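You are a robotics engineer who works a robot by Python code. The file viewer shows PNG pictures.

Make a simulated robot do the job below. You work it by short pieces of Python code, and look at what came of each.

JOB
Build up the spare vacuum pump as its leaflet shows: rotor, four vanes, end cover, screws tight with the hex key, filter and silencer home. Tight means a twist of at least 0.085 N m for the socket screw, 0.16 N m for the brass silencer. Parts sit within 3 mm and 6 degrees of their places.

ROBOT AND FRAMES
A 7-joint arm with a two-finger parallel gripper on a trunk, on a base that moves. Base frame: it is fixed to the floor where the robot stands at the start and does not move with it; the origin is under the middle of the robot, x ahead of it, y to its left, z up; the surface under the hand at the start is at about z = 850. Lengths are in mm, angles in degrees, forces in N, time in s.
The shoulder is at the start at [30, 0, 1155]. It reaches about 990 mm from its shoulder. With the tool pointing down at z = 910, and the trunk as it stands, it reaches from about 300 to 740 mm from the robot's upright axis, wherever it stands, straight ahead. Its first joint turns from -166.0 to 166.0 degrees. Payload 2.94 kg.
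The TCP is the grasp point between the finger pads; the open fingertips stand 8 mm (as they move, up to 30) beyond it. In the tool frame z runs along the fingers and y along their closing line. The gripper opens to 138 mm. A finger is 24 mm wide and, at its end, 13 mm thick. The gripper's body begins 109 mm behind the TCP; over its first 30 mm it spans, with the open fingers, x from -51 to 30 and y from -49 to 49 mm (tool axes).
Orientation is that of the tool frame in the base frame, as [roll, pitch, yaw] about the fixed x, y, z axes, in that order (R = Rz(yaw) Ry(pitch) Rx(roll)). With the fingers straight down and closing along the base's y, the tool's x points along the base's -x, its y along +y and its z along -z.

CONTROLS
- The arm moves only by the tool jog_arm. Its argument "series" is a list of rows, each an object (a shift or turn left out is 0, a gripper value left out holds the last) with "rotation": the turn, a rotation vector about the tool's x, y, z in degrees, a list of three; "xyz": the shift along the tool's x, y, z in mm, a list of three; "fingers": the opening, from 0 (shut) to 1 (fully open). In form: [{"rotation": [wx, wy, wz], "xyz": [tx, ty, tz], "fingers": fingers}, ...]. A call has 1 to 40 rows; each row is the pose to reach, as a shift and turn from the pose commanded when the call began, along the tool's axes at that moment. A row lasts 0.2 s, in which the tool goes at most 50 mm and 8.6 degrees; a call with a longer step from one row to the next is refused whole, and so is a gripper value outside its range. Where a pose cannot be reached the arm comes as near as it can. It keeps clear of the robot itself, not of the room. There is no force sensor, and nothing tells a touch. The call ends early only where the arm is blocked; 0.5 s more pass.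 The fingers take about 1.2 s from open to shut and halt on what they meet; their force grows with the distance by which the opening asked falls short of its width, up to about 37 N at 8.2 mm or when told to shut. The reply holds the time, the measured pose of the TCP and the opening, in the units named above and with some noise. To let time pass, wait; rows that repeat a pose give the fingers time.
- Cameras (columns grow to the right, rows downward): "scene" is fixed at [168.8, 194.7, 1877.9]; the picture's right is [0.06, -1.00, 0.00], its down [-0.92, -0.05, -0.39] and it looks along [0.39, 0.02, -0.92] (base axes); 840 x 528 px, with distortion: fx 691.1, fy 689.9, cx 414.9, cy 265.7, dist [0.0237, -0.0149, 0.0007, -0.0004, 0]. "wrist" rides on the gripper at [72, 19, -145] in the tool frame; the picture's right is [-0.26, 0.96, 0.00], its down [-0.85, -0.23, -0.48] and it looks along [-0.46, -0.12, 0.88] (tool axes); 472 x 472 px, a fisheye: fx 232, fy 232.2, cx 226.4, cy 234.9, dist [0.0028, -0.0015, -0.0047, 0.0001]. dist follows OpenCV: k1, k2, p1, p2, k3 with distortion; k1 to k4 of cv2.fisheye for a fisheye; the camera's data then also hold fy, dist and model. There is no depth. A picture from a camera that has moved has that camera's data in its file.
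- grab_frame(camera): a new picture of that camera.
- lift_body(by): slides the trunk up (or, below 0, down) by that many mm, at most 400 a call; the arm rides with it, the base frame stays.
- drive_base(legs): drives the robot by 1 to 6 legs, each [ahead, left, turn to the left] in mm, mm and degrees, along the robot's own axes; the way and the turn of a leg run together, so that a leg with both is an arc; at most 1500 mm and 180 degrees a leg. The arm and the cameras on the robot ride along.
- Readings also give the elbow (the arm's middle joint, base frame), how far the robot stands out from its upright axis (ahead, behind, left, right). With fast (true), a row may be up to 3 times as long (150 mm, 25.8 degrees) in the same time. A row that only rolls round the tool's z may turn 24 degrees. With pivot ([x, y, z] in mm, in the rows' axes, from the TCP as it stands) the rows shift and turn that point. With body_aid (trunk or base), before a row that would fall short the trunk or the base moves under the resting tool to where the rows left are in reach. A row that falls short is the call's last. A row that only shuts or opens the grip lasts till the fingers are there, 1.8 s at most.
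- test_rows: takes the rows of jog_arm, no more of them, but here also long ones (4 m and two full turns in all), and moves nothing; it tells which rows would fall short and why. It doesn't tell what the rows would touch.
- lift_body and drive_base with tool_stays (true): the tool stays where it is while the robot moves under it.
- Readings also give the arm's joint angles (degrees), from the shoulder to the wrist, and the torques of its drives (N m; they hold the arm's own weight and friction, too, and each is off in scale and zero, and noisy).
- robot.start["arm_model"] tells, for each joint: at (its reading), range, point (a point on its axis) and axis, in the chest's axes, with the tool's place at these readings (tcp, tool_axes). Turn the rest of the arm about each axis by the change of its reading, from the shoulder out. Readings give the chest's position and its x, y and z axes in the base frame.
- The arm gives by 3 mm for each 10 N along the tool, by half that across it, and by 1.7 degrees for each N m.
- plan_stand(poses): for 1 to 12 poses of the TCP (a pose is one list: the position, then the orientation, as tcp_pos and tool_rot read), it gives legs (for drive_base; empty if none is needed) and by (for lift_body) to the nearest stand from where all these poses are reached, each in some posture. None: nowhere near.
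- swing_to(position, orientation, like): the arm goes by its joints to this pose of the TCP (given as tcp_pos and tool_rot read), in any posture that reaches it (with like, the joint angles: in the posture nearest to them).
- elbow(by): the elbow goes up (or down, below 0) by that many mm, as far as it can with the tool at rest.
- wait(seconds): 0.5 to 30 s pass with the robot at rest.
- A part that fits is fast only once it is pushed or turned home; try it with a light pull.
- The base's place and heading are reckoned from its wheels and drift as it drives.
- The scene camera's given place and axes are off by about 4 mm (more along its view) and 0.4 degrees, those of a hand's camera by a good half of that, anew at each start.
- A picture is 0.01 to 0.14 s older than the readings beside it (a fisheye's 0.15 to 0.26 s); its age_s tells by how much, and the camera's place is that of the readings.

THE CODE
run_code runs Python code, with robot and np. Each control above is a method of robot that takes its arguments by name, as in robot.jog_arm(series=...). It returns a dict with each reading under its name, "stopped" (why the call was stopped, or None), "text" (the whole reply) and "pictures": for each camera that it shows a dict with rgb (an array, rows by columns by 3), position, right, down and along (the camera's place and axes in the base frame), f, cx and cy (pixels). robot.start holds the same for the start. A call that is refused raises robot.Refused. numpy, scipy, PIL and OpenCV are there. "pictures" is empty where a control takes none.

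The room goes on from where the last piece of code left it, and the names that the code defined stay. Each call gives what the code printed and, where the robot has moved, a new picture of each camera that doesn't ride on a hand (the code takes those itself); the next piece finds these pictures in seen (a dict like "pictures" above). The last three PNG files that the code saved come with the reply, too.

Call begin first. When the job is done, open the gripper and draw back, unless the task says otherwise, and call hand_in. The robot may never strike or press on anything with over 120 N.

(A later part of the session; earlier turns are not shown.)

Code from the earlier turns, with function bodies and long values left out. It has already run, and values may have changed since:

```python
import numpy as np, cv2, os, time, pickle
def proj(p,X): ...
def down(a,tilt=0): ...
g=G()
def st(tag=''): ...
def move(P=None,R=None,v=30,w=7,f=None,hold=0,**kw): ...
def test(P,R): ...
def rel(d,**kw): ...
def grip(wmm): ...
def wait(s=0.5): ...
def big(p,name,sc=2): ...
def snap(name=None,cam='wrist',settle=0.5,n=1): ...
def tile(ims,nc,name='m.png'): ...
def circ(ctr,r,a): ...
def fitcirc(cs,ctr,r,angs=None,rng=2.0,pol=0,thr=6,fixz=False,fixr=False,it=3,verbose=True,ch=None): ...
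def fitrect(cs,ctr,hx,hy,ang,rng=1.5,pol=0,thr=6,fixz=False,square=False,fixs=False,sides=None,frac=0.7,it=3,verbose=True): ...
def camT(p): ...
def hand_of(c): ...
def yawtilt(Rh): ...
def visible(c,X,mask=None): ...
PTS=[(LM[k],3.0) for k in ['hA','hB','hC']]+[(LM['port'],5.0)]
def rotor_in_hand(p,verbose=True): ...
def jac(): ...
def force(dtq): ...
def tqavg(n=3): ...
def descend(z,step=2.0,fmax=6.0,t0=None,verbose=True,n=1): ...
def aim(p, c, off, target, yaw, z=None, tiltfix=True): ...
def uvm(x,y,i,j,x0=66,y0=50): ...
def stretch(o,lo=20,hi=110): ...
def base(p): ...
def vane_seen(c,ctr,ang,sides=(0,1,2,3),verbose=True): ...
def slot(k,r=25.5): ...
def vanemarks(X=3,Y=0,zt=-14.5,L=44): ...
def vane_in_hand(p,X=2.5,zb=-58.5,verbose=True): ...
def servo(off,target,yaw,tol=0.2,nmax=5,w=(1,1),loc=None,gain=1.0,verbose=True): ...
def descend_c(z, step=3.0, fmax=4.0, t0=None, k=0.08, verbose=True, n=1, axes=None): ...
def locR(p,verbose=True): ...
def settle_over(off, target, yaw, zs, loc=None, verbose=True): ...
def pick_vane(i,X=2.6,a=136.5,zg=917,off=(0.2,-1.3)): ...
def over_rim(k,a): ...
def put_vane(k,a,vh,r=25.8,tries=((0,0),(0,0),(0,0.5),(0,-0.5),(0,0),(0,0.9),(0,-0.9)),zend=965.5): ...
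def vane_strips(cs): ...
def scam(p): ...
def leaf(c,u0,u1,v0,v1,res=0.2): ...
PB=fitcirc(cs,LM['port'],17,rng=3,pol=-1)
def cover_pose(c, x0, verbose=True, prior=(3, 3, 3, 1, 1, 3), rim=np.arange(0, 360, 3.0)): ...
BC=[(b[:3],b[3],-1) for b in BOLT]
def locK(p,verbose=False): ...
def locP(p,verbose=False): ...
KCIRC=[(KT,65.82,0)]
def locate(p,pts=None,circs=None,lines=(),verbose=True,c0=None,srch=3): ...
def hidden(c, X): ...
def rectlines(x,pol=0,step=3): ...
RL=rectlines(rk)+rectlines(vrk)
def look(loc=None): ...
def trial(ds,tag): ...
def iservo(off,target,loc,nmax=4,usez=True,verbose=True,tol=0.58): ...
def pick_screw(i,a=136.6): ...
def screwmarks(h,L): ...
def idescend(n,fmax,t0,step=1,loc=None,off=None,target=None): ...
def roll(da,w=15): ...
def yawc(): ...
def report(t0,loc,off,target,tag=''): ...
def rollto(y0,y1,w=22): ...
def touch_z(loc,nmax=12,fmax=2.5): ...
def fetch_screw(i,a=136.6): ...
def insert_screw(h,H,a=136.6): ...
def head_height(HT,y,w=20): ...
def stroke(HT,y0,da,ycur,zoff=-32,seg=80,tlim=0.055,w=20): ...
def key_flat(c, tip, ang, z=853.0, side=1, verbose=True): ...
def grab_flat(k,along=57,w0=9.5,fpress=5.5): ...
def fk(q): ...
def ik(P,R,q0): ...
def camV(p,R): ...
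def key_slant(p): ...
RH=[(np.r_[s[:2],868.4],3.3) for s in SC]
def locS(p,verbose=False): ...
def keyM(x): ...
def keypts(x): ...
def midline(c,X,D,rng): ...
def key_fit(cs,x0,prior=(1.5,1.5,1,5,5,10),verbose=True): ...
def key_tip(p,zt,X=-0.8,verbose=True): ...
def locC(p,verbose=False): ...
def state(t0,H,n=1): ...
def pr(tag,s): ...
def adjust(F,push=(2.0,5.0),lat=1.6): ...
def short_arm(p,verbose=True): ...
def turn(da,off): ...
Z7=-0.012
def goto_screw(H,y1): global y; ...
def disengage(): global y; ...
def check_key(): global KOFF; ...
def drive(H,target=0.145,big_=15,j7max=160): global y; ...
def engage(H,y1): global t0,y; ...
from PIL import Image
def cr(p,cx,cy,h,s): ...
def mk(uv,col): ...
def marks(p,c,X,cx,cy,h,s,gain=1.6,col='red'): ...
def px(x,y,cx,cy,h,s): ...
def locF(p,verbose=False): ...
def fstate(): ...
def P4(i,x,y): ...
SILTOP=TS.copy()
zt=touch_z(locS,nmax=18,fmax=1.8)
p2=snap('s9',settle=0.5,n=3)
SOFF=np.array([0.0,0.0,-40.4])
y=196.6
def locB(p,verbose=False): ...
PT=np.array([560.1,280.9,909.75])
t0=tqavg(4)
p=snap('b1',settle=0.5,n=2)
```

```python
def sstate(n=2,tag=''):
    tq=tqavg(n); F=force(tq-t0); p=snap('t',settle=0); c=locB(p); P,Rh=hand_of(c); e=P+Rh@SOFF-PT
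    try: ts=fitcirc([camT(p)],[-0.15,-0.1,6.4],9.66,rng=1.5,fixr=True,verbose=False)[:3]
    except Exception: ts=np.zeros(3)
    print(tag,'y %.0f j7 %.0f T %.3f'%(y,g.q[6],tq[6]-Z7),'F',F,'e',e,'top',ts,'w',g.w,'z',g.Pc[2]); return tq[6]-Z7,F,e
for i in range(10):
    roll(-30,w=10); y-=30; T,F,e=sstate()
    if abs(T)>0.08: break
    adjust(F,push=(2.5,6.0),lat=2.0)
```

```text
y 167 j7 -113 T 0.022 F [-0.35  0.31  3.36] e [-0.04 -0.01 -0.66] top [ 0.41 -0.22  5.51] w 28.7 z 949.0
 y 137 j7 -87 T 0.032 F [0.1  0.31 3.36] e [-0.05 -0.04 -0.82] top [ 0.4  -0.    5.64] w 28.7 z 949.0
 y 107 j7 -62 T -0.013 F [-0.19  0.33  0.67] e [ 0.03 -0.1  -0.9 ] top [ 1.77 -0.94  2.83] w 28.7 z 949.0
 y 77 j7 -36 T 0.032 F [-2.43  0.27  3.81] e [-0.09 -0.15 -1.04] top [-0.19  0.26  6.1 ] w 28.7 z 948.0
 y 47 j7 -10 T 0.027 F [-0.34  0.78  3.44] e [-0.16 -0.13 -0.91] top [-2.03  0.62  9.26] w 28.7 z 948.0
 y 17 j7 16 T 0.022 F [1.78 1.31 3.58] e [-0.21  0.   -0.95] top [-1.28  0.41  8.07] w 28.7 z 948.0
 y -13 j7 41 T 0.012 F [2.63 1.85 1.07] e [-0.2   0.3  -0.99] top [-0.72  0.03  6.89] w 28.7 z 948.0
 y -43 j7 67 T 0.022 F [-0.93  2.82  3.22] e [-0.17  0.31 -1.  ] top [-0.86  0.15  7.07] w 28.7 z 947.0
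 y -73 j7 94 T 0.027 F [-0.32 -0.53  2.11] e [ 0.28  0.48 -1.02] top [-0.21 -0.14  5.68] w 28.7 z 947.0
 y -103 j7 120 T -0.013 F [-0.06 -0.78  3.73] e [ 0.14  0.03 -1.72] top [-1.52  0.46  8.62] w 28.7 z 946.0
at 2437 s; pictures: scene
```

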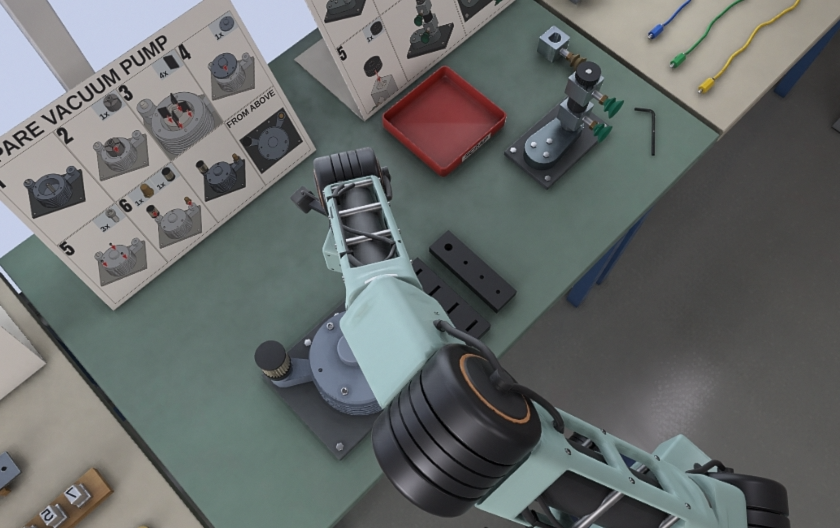

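```python
roll(-30,w=10); y-=30; T,F,e=sstate()
for i in range(6):
    rel([0,0,1],v=3); T,F,e=sstate(tag='pull')
    if F[2]<-3: break
p=snap('b2',settle=0.5,n=2); Image.fromarray(np.clip(cr(p,225,205,65,7)*1.3,0,255).astype(np.uint8)).save('c.png')
```

```text
y -133 j7 147 T 0.052 F [-0.46 -0.71  3.45] e [ 0.17 -0.05 -2.03] top [-0.75 -0.11  6.77] w 28.7 z 946.0
pull y -133 j7 147 T -0.008 F [-0.22 -0.6   1.29] e [ 0.16 -0.04 -2.05] top [ 5.23 -1.55 -2.67] w 28.7 z 947.0
pull y -133 j7 147 T -0.048 F [-0.16 -1.36 -1.94] e [ 0.16 -0.01 -1.99] top [-1.23  0.06  7.76] w 28.7 z 948.0
pull y -133 j7 147 T -0.013 F [ 0.44 -1.22 -6.44] e [ 0.15 -0.07 -1.95] top [-0.99 -0.    7.4 ] w 28.7 z 949.0
at 2444 s; pictures: scene, c.png
```

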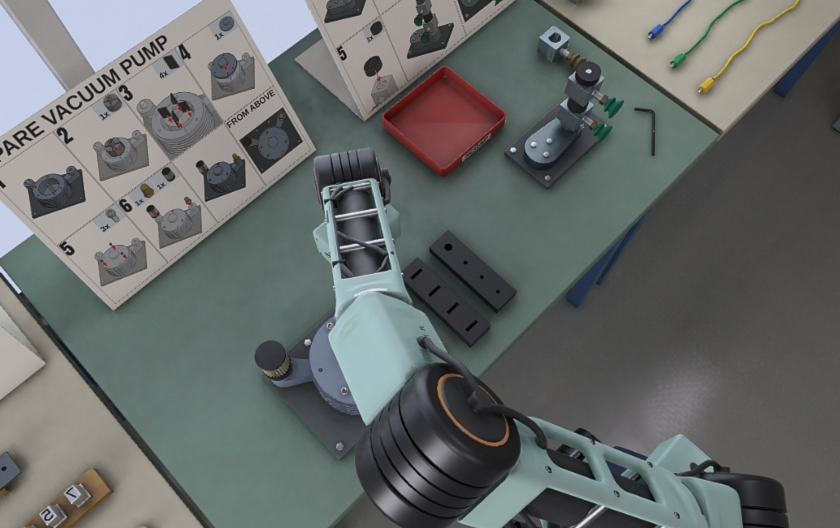

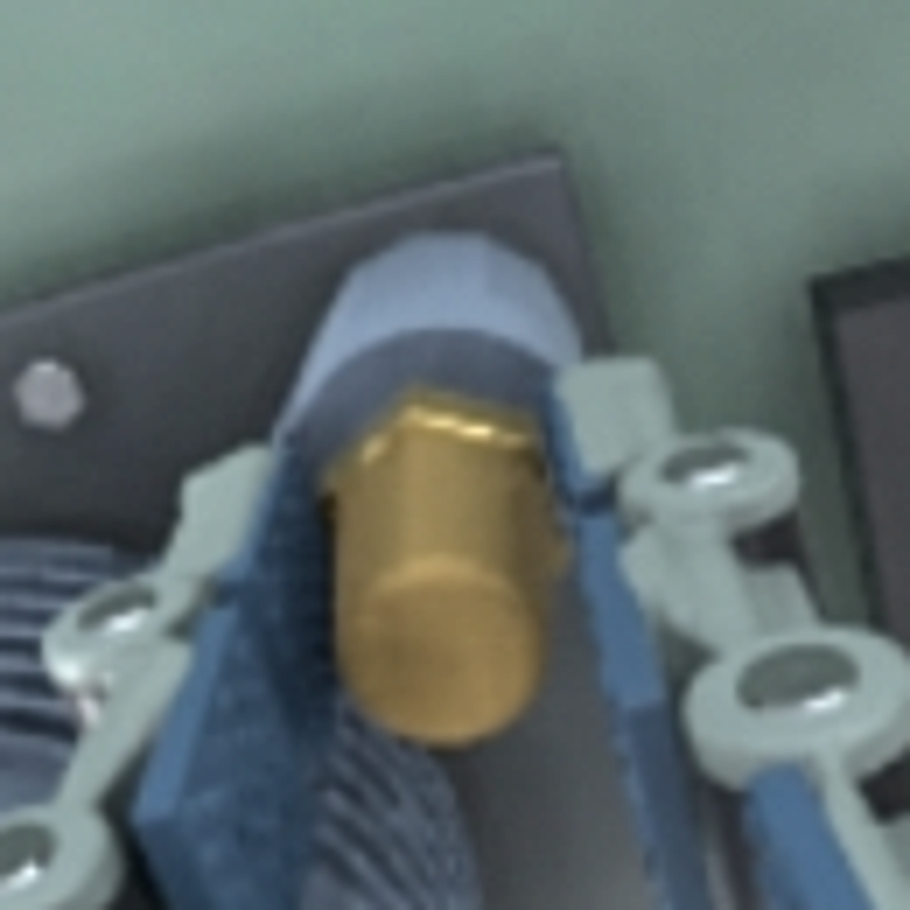

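```python
def sstate(n=2,tag='',verbose=True):
    tq=tqavg(n); F=force(tq-t0); p=snap('t',settle=0); c=locB(p); P,Rh=hand_of(c); e=P+Rh@SOFF-PT
    if verbose: print(tag,'y %.0f j7 %.0f T %.3f'%(y,g.q[6],tq[6]-Z7),'F',F,'e',e,'w',g.w,'z',g.Pc[2])
    return tq[6]-Z7,F,e
def regrip(back,depth):
    global y,t0
    T,F,e=sstate(verbose=False)
    dz=-np.round(F[2]/3.0)*-1
    if dz: rel([0,0,dz],v=3)
    grip(38); rollto(y,y+back); y+=back
    p,c,e=iservo(SOFF,PT+[0,0,depth],locB,verbose=False); t0=tqavg(3); grip(0); assert 26<g.w<31,g.w
    return sstate(tag='regrip')
def sstroke(yend,seg=30,tl=0.075):
    global y
    while y>yend+0.1:
        d=min(seg,y-yend); roll(-d,w=10); y-=d; T,F,e=sstate()
        if T>tl:
            T,F,e=sstate(n=8,tag='check')
            if T>tl*0.8: return True,e
        adjust(F,push=(0.0,5.0),lat=2.5)
    return False,e
T,F,e=regrip(300,-2.0)
hit,e=sstroke(-133.4); print(hit,e)
```

```text
regrip y 167 j7 -113 T -0.013 F [0.32 1.28 0.16] e [ 0.52 -0.12 -2.31] w 28.8 z 948.0
 y 137 j7 -87 T -0.003 F [-0.72  0.07 -0.13] e [ 0.41 -0.41 -2.44] w 28.8 z 948.0
 y 107 j7 -62 T 0.027 F [-2.57 -0.32  2.61] e [ 0.26 -0.71 -2.45] w 28.8 z 947.0
 y 77 j7 -36 T 0.032 F [-3.54  0.29  3.02] e [-0.19 -0.76 -2.61] w 28.8 z 947.0
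 y 47 j7 -10 T 0.007 F [-0.39  0.8  -0.24] e [-0.62 -0.62 -2.4 ] w 28.8 z 947.0
 y 17 j7 16 T 0.027 F [-0.54  2.57  4.97] e [-0.78 -0.21 -2.47] w 28.8 z 946.0
 y -13 j7 42 T 0.032 F [-0.25  0.17  4.58] e [-0.76  0.39 -2.47] w 28.8 z 946.0
 y -43 j7 68 T 0.017 F [0.26 2.77 2.1 ] e [-0.61  0.66 -2.57] w 28.8 z 946.0
 y -73 j7 94 T 0.022 F [-0.73  1.03  1.53] e [-0.03  0.98 -2.59] w 28.8 z 946.0
 y -103 j7 120 T 0.002 F [1.82 1.67 1.14] e [ 0.32  0.53 -3.3 ] w 28.8 z 946.0
 y -133 j7 146 T 0.017 F [2.   1.13 0.23] e [ 0.6   0.42 -3.53] w 28.8 z 946.0
False [ 0.6   0.42 -3.53]
at 2484 s; pictures: scene
```

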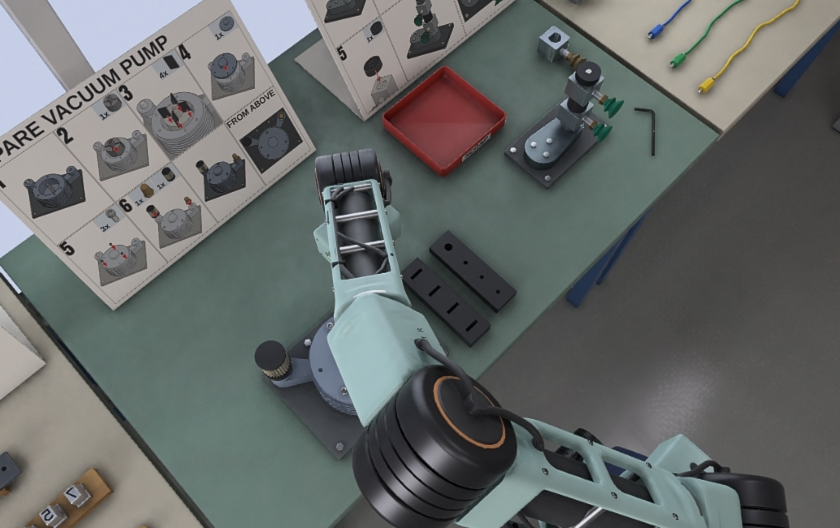

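```python
dep=-3.2
for k_ in range(3):
    T,F,e=regrip(300,dep)
    hit,e=sstroke(-133.4,seg=30 if k_<2 else 20); print(hit,e); dep-=1.2
    if hit: break
```

```text
regrip y 167 j7 -113 T -0.013 F [-0.11 -0.06 -0.04] e [ 0.32 -0.06 -3.11] w 28.9 z 948.0
 y 137 j7 -88 T -0.033 F [-0.28 -0.34 -0.04] e [ 0.3  -0.34 -3.16] w 28.9 z 948.0
 y 107 j7 -61 T 0.032 F [-3.13 -2.22  2.18] e [ 0.14 -0.51 -3.27] w 28.9 z 947.0
 y 77 j7 -35 T 0.057 F [-2.51 -2.37  0.43] e [-0.21 -0.54 -3.34] w 28.9 z 947.0
 y 47 j7 -10 T -0.013 F [-0.59  0.03 -0.4 ] e [-0.41 -0.38 -3.34] w 28.9 z 947.0
 y 17 j7 16 T 0.032 F [ 0.56 -0.95  3.28] e [-0.55 -0.11 -3.26] w 28.9 z 946.0
 y -13 j7 42 T 0.017 F [0.75 0.67 2.99] e [-0.53  0.33 -3.31] w 28.9 z 946.0
 y -43 j7 67 T 0.022 F [-0.22  0.87  2.25] e [-0.4   0.68 -3.49] w 28.9 z 946.0
 y -73 j7 94 T 0.037 F [ 2.29  1.63 -0.97] e [ 0.08  0.73 -3.36] w 28.9 z 946.0
 y -103 j7 120 T 0.022 F [2.47 0.79 0.79] e [ 0.22  0.4  -4.07] w 28.9 z 945.0
 y -133 j7 147 T 0.042 F [2.84 1.42 0.51] e [ 0.5   0.29 -4.31] w 28.9 z 945.0
False [ 0.5   0.29 -4.31]
regrip y 167 j7 -112 T 0.027 F [-0.48 -2.   -0.28] e [ 0.3  -0.09 -4.76] w 28.9 z 945.0
 y 137 j7 -87 T 0.042 F [-2.54 -1.05  2.19] e [ 0.24 -0.33 -4.79] w 28.9 z 945.0
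 y 107 j7 -61 T 0.022 F [-0.37  0.46  2.81] e [ 0.07 -0.47 -4.98] w 28.9 z 945.0
 y 77 j7 -36 T -0.048 F [-0.38  0.42 -0.1 ] e [-0.21 -0.45 -5.09] w 28.9 z 945.0
 y 47 j7 -11 T 0.042 F [-3.35 -0.33  1.84] e [-0.41 -0.34 -5.04] w 28.9 z 944.0
 y 17 j7 16 T 0.037 F [-0.41  0.75  2.52] e [-0.52 -0.09 -5.05] w 28.9 z 944.0
 y -13 j7 42 T 0.017 F [2.09 1.3  3.24] e [-0.46  0.35 -5.  ] w 28.9 z 944.0
 y -43 j7 67 T 0.022 F [0.32 1.06 2.14] e [-0.38  0.55 -5.09] w 28.9 z 944.0
 y -73 j7 93 T 0.017 F [0.07 1.3  1.93] e [ 0.12  0.74 -5.07] w 28.9 z 944.0
 y -103 j7 119 T 0.027 F [2.86 1.13 0.48] e [ 0.27  0.47 -5.84] w 28.9 z 944.0
 y -133 j7 146 T 0.047 F [ 3.1   1.03 -2.81] e [ 0.42  0.19 -6.13] w 28.9 z 944.0
False [ 0.42  0.19 -6.13]
regrip y 167 j7 -113 T -0.018 F [-0.57 -1.48 -0.11] e [ 0.34 -0.09 -5.47] w 28.8 z 945.0
 y 147 j7 -96 T -0.013 F [-0.29 -0.22 -0.06] e [ 0.43 -0.36 -5.53] w 28.8 z 945.0
 y 127 j7 -78 T 0.037 F [-2.64 -2.34  2.8 ] e [ 0.35 -0.45 -5.57] w 28.8 z 944.0
 y 107 j7 -61 T 0.047 F [-0.36 -2.82  2.64] e [ 0.17 -0.59 -5.62] w 28.8 z 944.0
 y 87 j7 -44 T 0.022 F [-0.76  0.21  2.62] e [-0.1  -0.59 -5.66] w 28.8 z 944.0
 y 67 j7 -28 T -0.038 F [-0.36  0.5  -0.32] e [-0.32 -0.55 -5.58] w 28.8 z 944.0
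 y 47 j7 -10 T 0.027 F [-2.85  0.18  2.66] e [-0.48 -0.45 -5.63] w 28.8 z 943.0
 y 27 j7 7 T 0.062 F [2.79 2.44 2.55] e [-0.59 -0.26 -5.62] w 28.8 z 943.0
 y 7 j7 24 T 0.037 F [-0.03  0.86  2.63] e [-0.66 -0.01 -5.66] w 28.8 z 943.0
 y -13 j7 41 T 0.007 F [0.3  1.21 2.75] e [-0.59  0.4  -5.63] w 28.8 z 943.0
 y -33 j7 58 T 0.242 F [0.24 2.58 3.44] e [-0.59  0.68 -5.57] w 28.8 z 943.0
check y -33 j7 58 T 0.212 F [0.28 2.64 3.  ] e [-0.61  0.71 -5.6 ] w 28.8 z 943.0
True [-0.61  0.71 -5.6 ]
at 2599 s; pictures: scene
```

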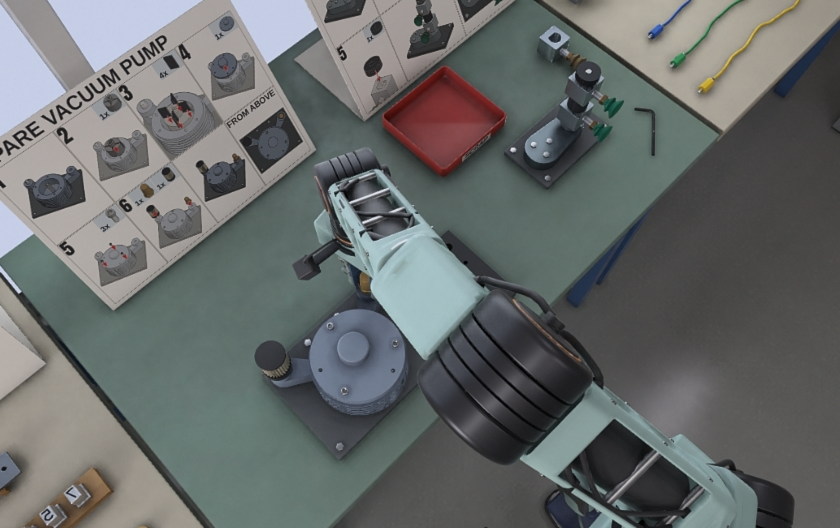

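```python
T,F,e=sstate(n=8,tag='hold')
ySil=y
roll(1.0); rel([0,0,1],v=3); grip(38); grip(50); rel([0,0,50],v=12)
BV=[]
for i,(P_,a) in enumerate([((535,300,1010),-33),((560,250,1010),60),((590,275,1005),130),((580,290,1005),196)]):
    move(P_,down(a),v=20,w=8); p=snap('b%d'%(i+3),settle=0.5,n=3); c=locB(p,True); BV.append((p,c))
cs=[c for p,c in BV]
tp=fitcirc(cs,[560.1,280.9,949],9.66,rng=1.5); print(tp,'gap',tp[2]-909.75-(SILTOP[2]-868.4))
ims=[]
for p,c in BV:
    uv=np.ravel(proj(c,[560.1,280.9,925])).round().astype(int); ims.append(marks(p,c,[tp[:3]],uv[0],uv[1],36,11,gain=1.3))
tile(ims,2)
```

```text
hold y -33 j7 58 T 0.199 F [0.34 2.74 2.97] e [-0.59  0.69 -5.56] w 28.8 z 943.0
locate: holes 1 edge 264 res 0.62 dy [-0.96  0.37  0.73  0.03 -0.24  0.04] P-Pc [ 2.6  -0.23 -0.51] yaw,tilt -33.04515218980001 [-0.06 -0.16]
locate: holes 3 edge 325 res 0.38 dy [ 0.65  0.03  0.14  0.01  0.01 -0.01] P-Pc [ 1.8   0.06 -0.3 ] yaw,tilt 60.01633253145676 [ 0.04 -0.13]
locate: holes 3 edge 237 res 0.38 dy [-0.79 -0.34 -0.08 -0.01 -0.05  0.06] P-Pc [ 2.08 -0.44 -0.63] yaw,tilt 129.87535590299683 [0.1  0.15]
locate: holes 3 edge 178 res 0.38 dy [-1.2  -0.29  0.23  0.01  0.16  0.  ] P-Pc [ 1.95 -1.11 -0.11] yaw,tilt -163.92113800624747 [0.06 0.16]
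circle [559.97 280.92 948.57   9.65] n 348 med 0.2
[559.97 280.92 948.57   9.65] gap 0.05585545599365105
at 2623 s; pictures: scene, m.png
```

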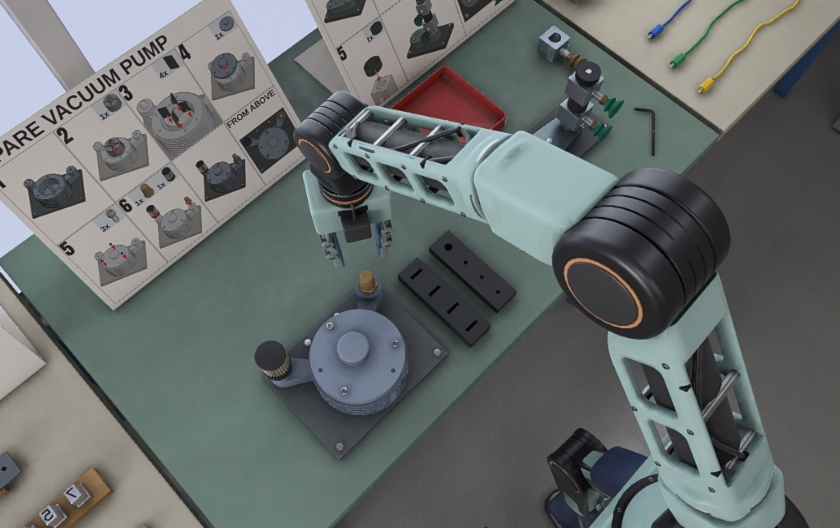

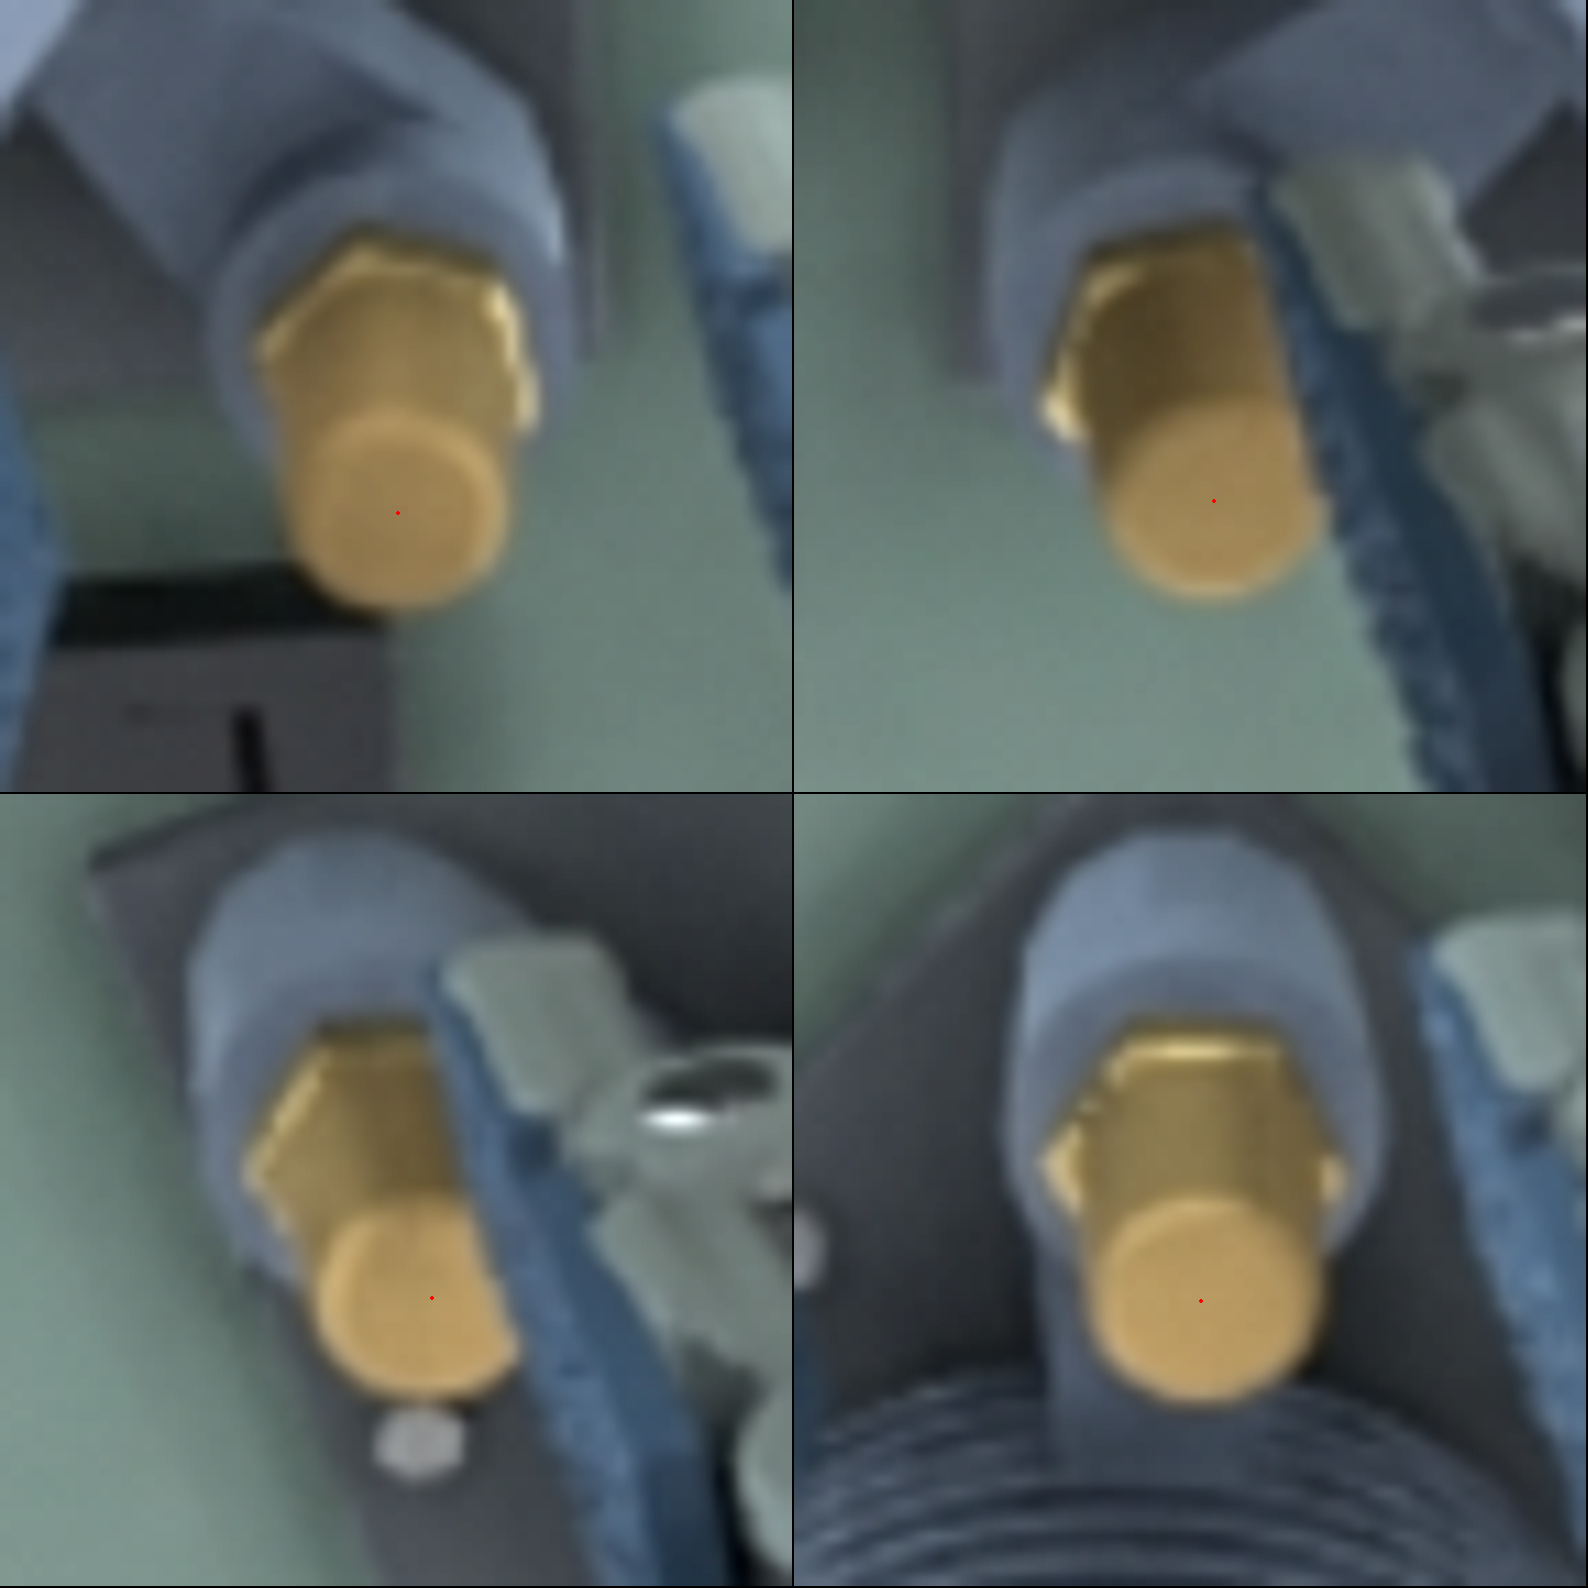

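```python
y=87.0
move([558,281,1005],down(y),v=15,w=8); grip(38)
p,c,e=iservo(SOFF,PT+[0,0,45],locB,verbose=False)
rel([0,0,-40],v=10); p,c,e=iservo(SOFF,PT+[0,0,5],locB,verbose=False); t0=tqavg(2)
rel([0,0,-9],v=5); print(force(tqavg(1)-t0)); p,c,e=iservo(SOFF,PT+[0,0,-7.3],locB); t0=tqavg(6); print('T7 free',t0[6])
grip(0); T,F,e=sstate(n=6,tag='grip')
for i in range(14):
    roll(-2,w=4); y-=2; T,F,e=sstate(n=6)
    if T>0.265: break
    adjust(F,push=(-3,5.0),lat=2.5)
```

```text
[ 0.04  0.06 -0.4 ]
  servo e [ 0.6  -0.14  3.61] yaw 87.19 tilt [0.18 0.24]
  servo e [-0.34 -0.08  0.06] yaw 87.18 tilt [0.19 0.23]
T7 free -0.011666666666666667
grip y 87 j7 -47 T 0.009 F [ 1.   -0.06  0.07] e [-0.09 -0.11 -7.22] w 28.7 z 943.0
 y 85 j7 -45 T 0.247 F [ 0.54 -0.67  0.28] e [-0.09 -0.08 -7.22] w 28.7 z 943.0
 y 83 j7 -44 T 0.237 F [ 3.04 -0.24  0.2 ] e [-0.11 -0.08 -7.26] w 28.7 z 943.0
 y 81 j7 -42 T 0.264 F [ 0.37 -0.69  0.13] e [-0.13 -0.06 -7.25] w 28.7 z 943.0
 y 79 j7 -40 T 0.270 F [-2.24 -1.12  0.29] e [-0.09 -0.14 -7.27] w 28.7 z 943.0
at 2658 s; pictures: scene
```

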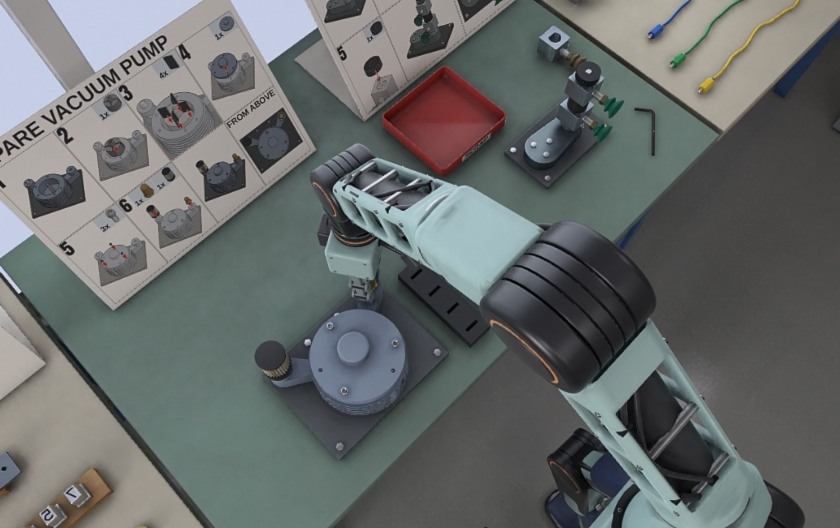

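```python
grip(38); grip(60); rel([0,0,75],v=15)
grip(138)
FV=[]
for i,(P_,a,t) in enumerate([((520,420,1030),20,0),((500,340,1030),130,0),((400,330,1035),60,0)]):
    print(test(P_,down(a,t)))
    move(P_,down(a,t),v=20,w=8); p=snap('e%d'%i,settle=0.5,n=3); c=locB(p,True); FV.append((p,c))
tile([np.array(Image.fromarray(p['rgb']).resize((620,620),Image.BICUBIC)) for p,c in FV],3)
cs=[c for p,c in FV]
ftop=fitcirc(cs+[BV[3][1],BV[0][1]],[432.95,401.3,968],21.1,rng=1.5); print(ftop, 'height over boss',ftop[2]-909.85)
```

```text
every row is in reach
locate: holes 3 edge 330 res 0.63 dy [-1.31 -0.75  1.12 -0.09 -0.12 -0.04] P-Pc [ 1.97 -0.5   0.5 ] yaw,tilt 20.069947246505066 [0.13 0.08]
every row is in reach
locate: holes 0 edge 305 res 0.39 dy [-1.16 -0.67  0.16 -0.03 -0.2   0.05] P-Pc [ 2.23 -1.25  0.12] yaw,tilt 129.89875462476334 [-0.22 -0.13]
every row is in reach
locate: holes 3 edge 338 res 0.75 dy [-0.17 -0.37  0.05 -0.14 -0.11  0.  ] P-Pc [ 3.93 -0.25 -0.81] yaw,tilt 60.353008247512776 [ 0.01 -0.14]
circle [432.57 401.06 968.08  21.  ] n 381 med 0.204
[432.57 401.06 968.08  21.  ] height over boss 58.23394695723107
at 2676 s; pictures: scene, m.png
```

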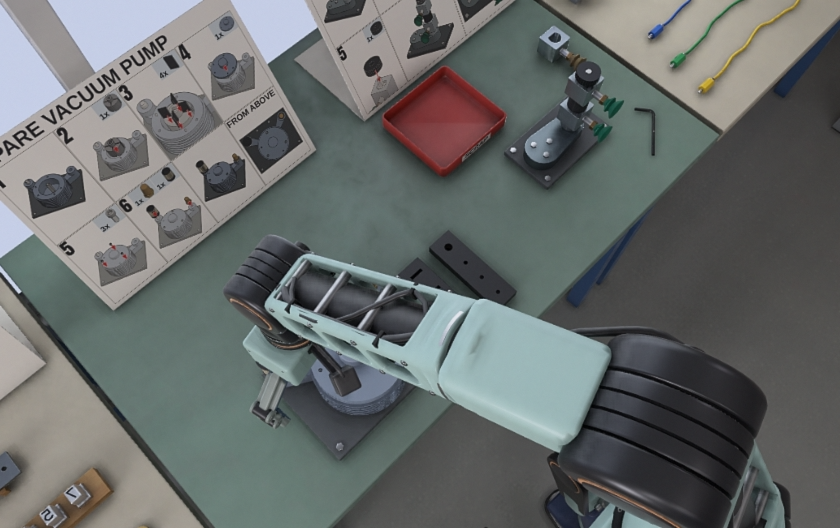

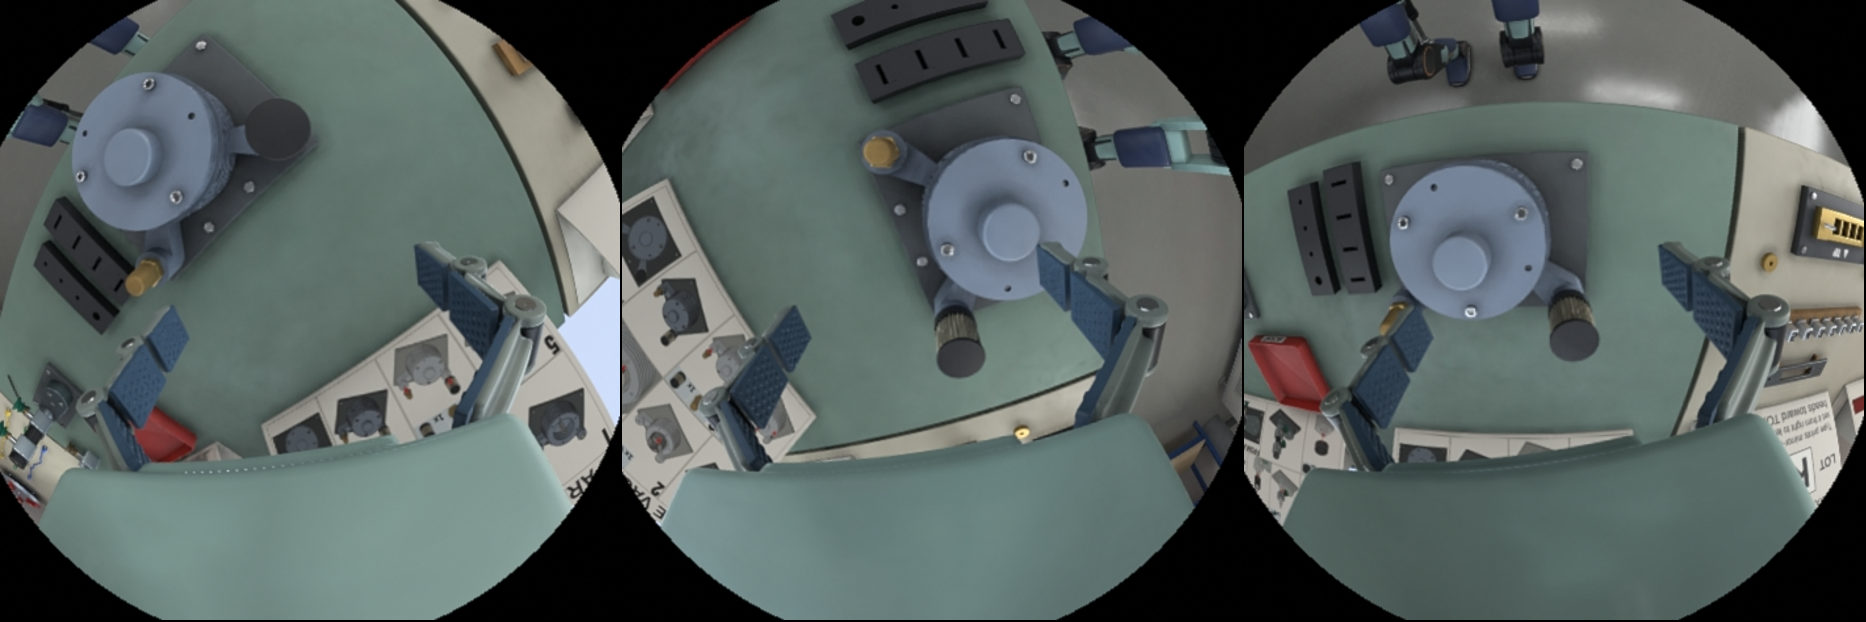

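```python
allc=cs+[c for p,c in BV]
for h in PTS[:3]:
    print(fitcirc(allc,[h[0][0],h[0][1],950],4.6,rng=1.2))
rel([0,0,40],v=20)
print(test([520,-120,1080],down(0)))
move([560,60,1080],down(30),v=35); move([520,-150,1080],down(0),v=35); st()
wait(2)
sn=robot.grab_frame(camera='scene')['pictures']['scene']
s0=robot.start['pictures']['scene']
Image.fromarray(np.vstack([s0['rgb'],sn['rgb']])).resize((1260,1584),Image.BICUBIC).save('c.png')
```

```text
circle [460.74 234.49 950.24   4.88] n 630 med 0.218
[460.74 234.49 950.24   4.88]
circle [392.45 299.   949.23   3.76] n 562 med 0.287
[392.45 299.   949.23   3.76]
circle [482.6  326.71 950.34   5.  ] n 586 med 0.256
[482.6  326.71 950.34   5.  ]
every row is in reach
 t 2682.0 P [ 525.7 -150.4 1079.9] rpy [179.8, -0.1, 179.9] w 137.8 e [ 5.7 -0.4 -0.1] [ 0.2  0.1 -0.1] q [ -0.6  -9.4 -52.  129.1  -8.6  57.2   0.9] tq [-0.15 -2.59  0.73 -7.61  0.08  0.11 -0.06] cz 1154.8
at 2684 s; pictures: scene, c.png
```

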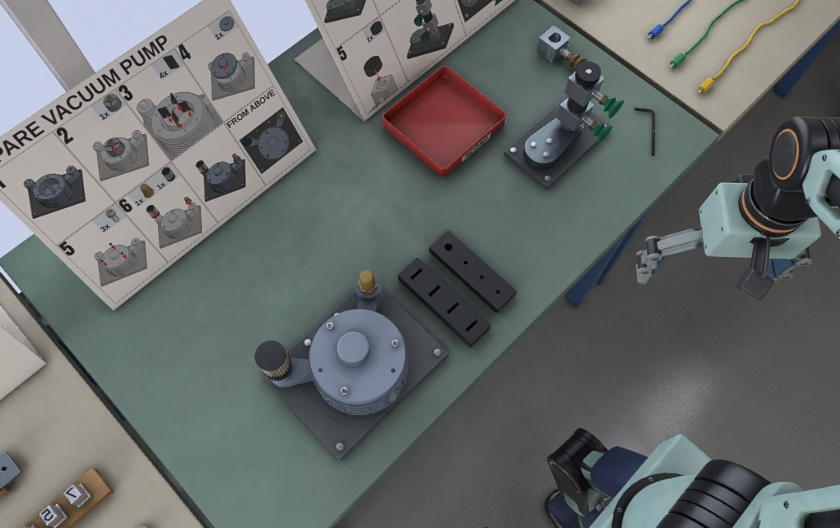

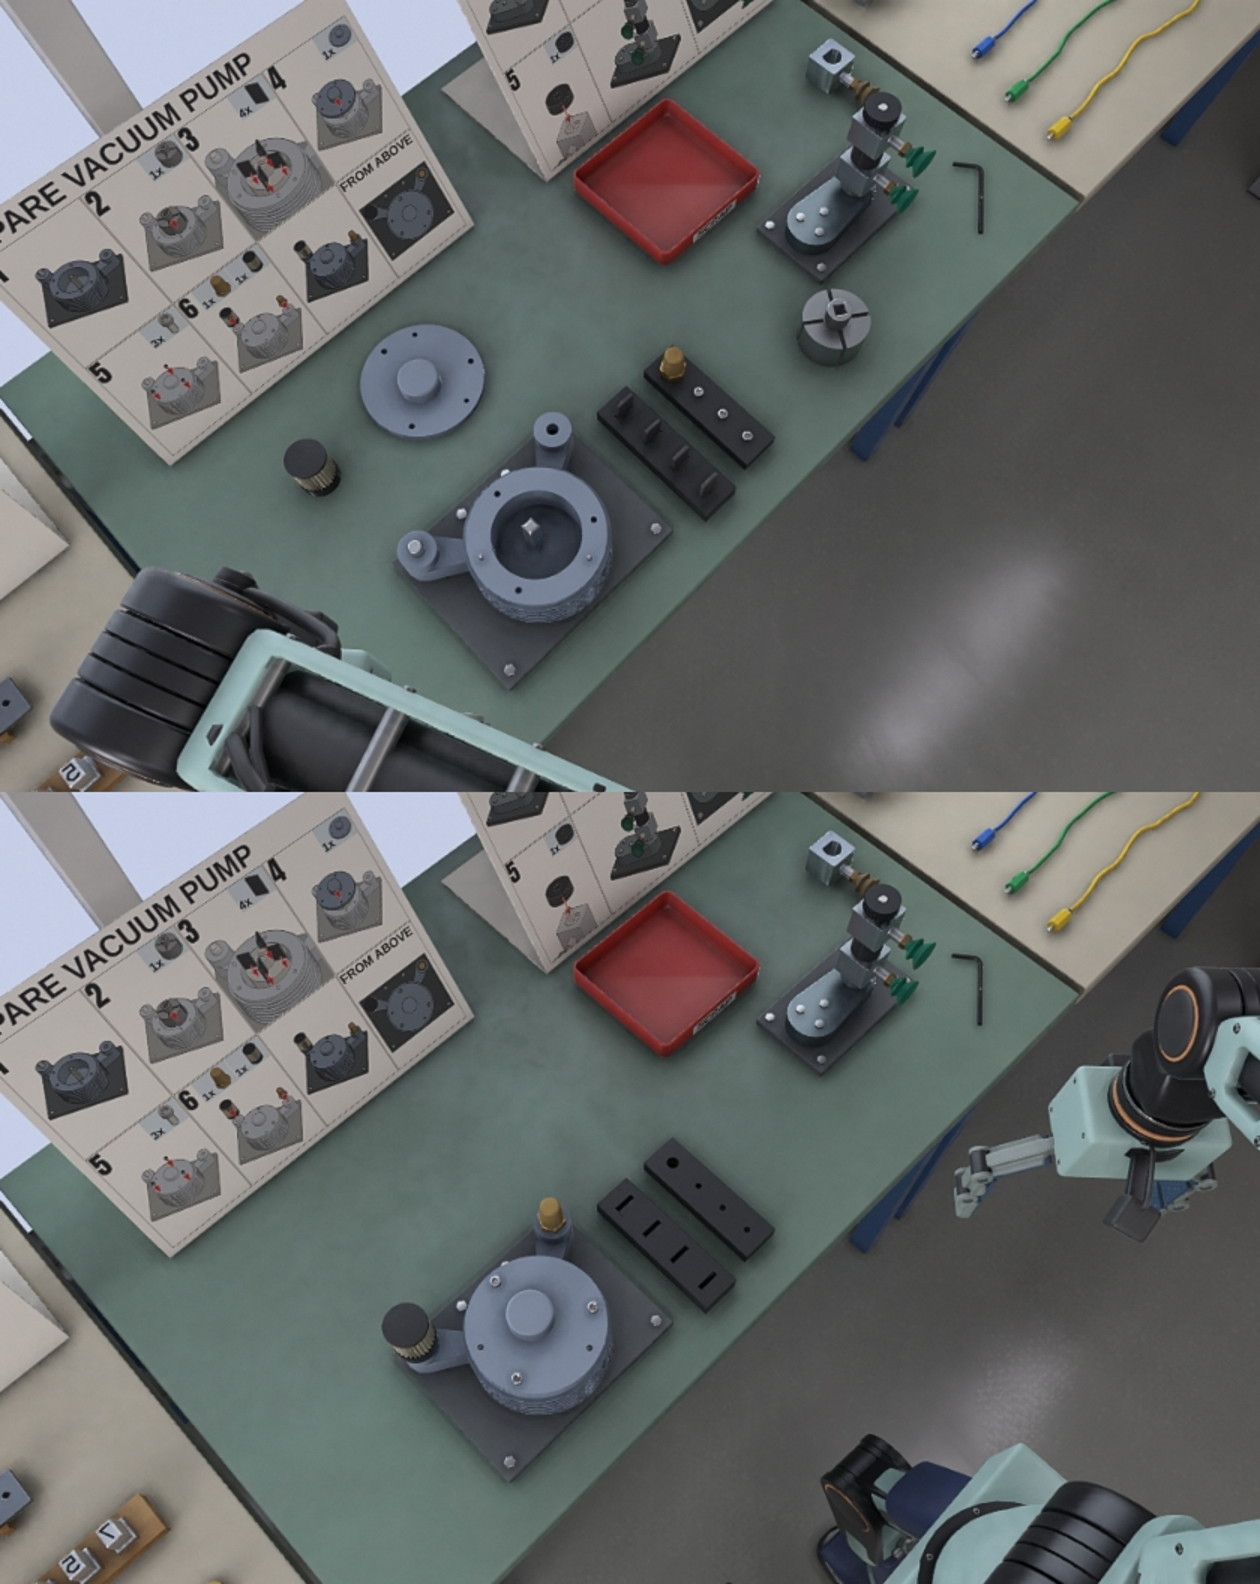

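Request:
hand_in()

```text
Handed in.
```

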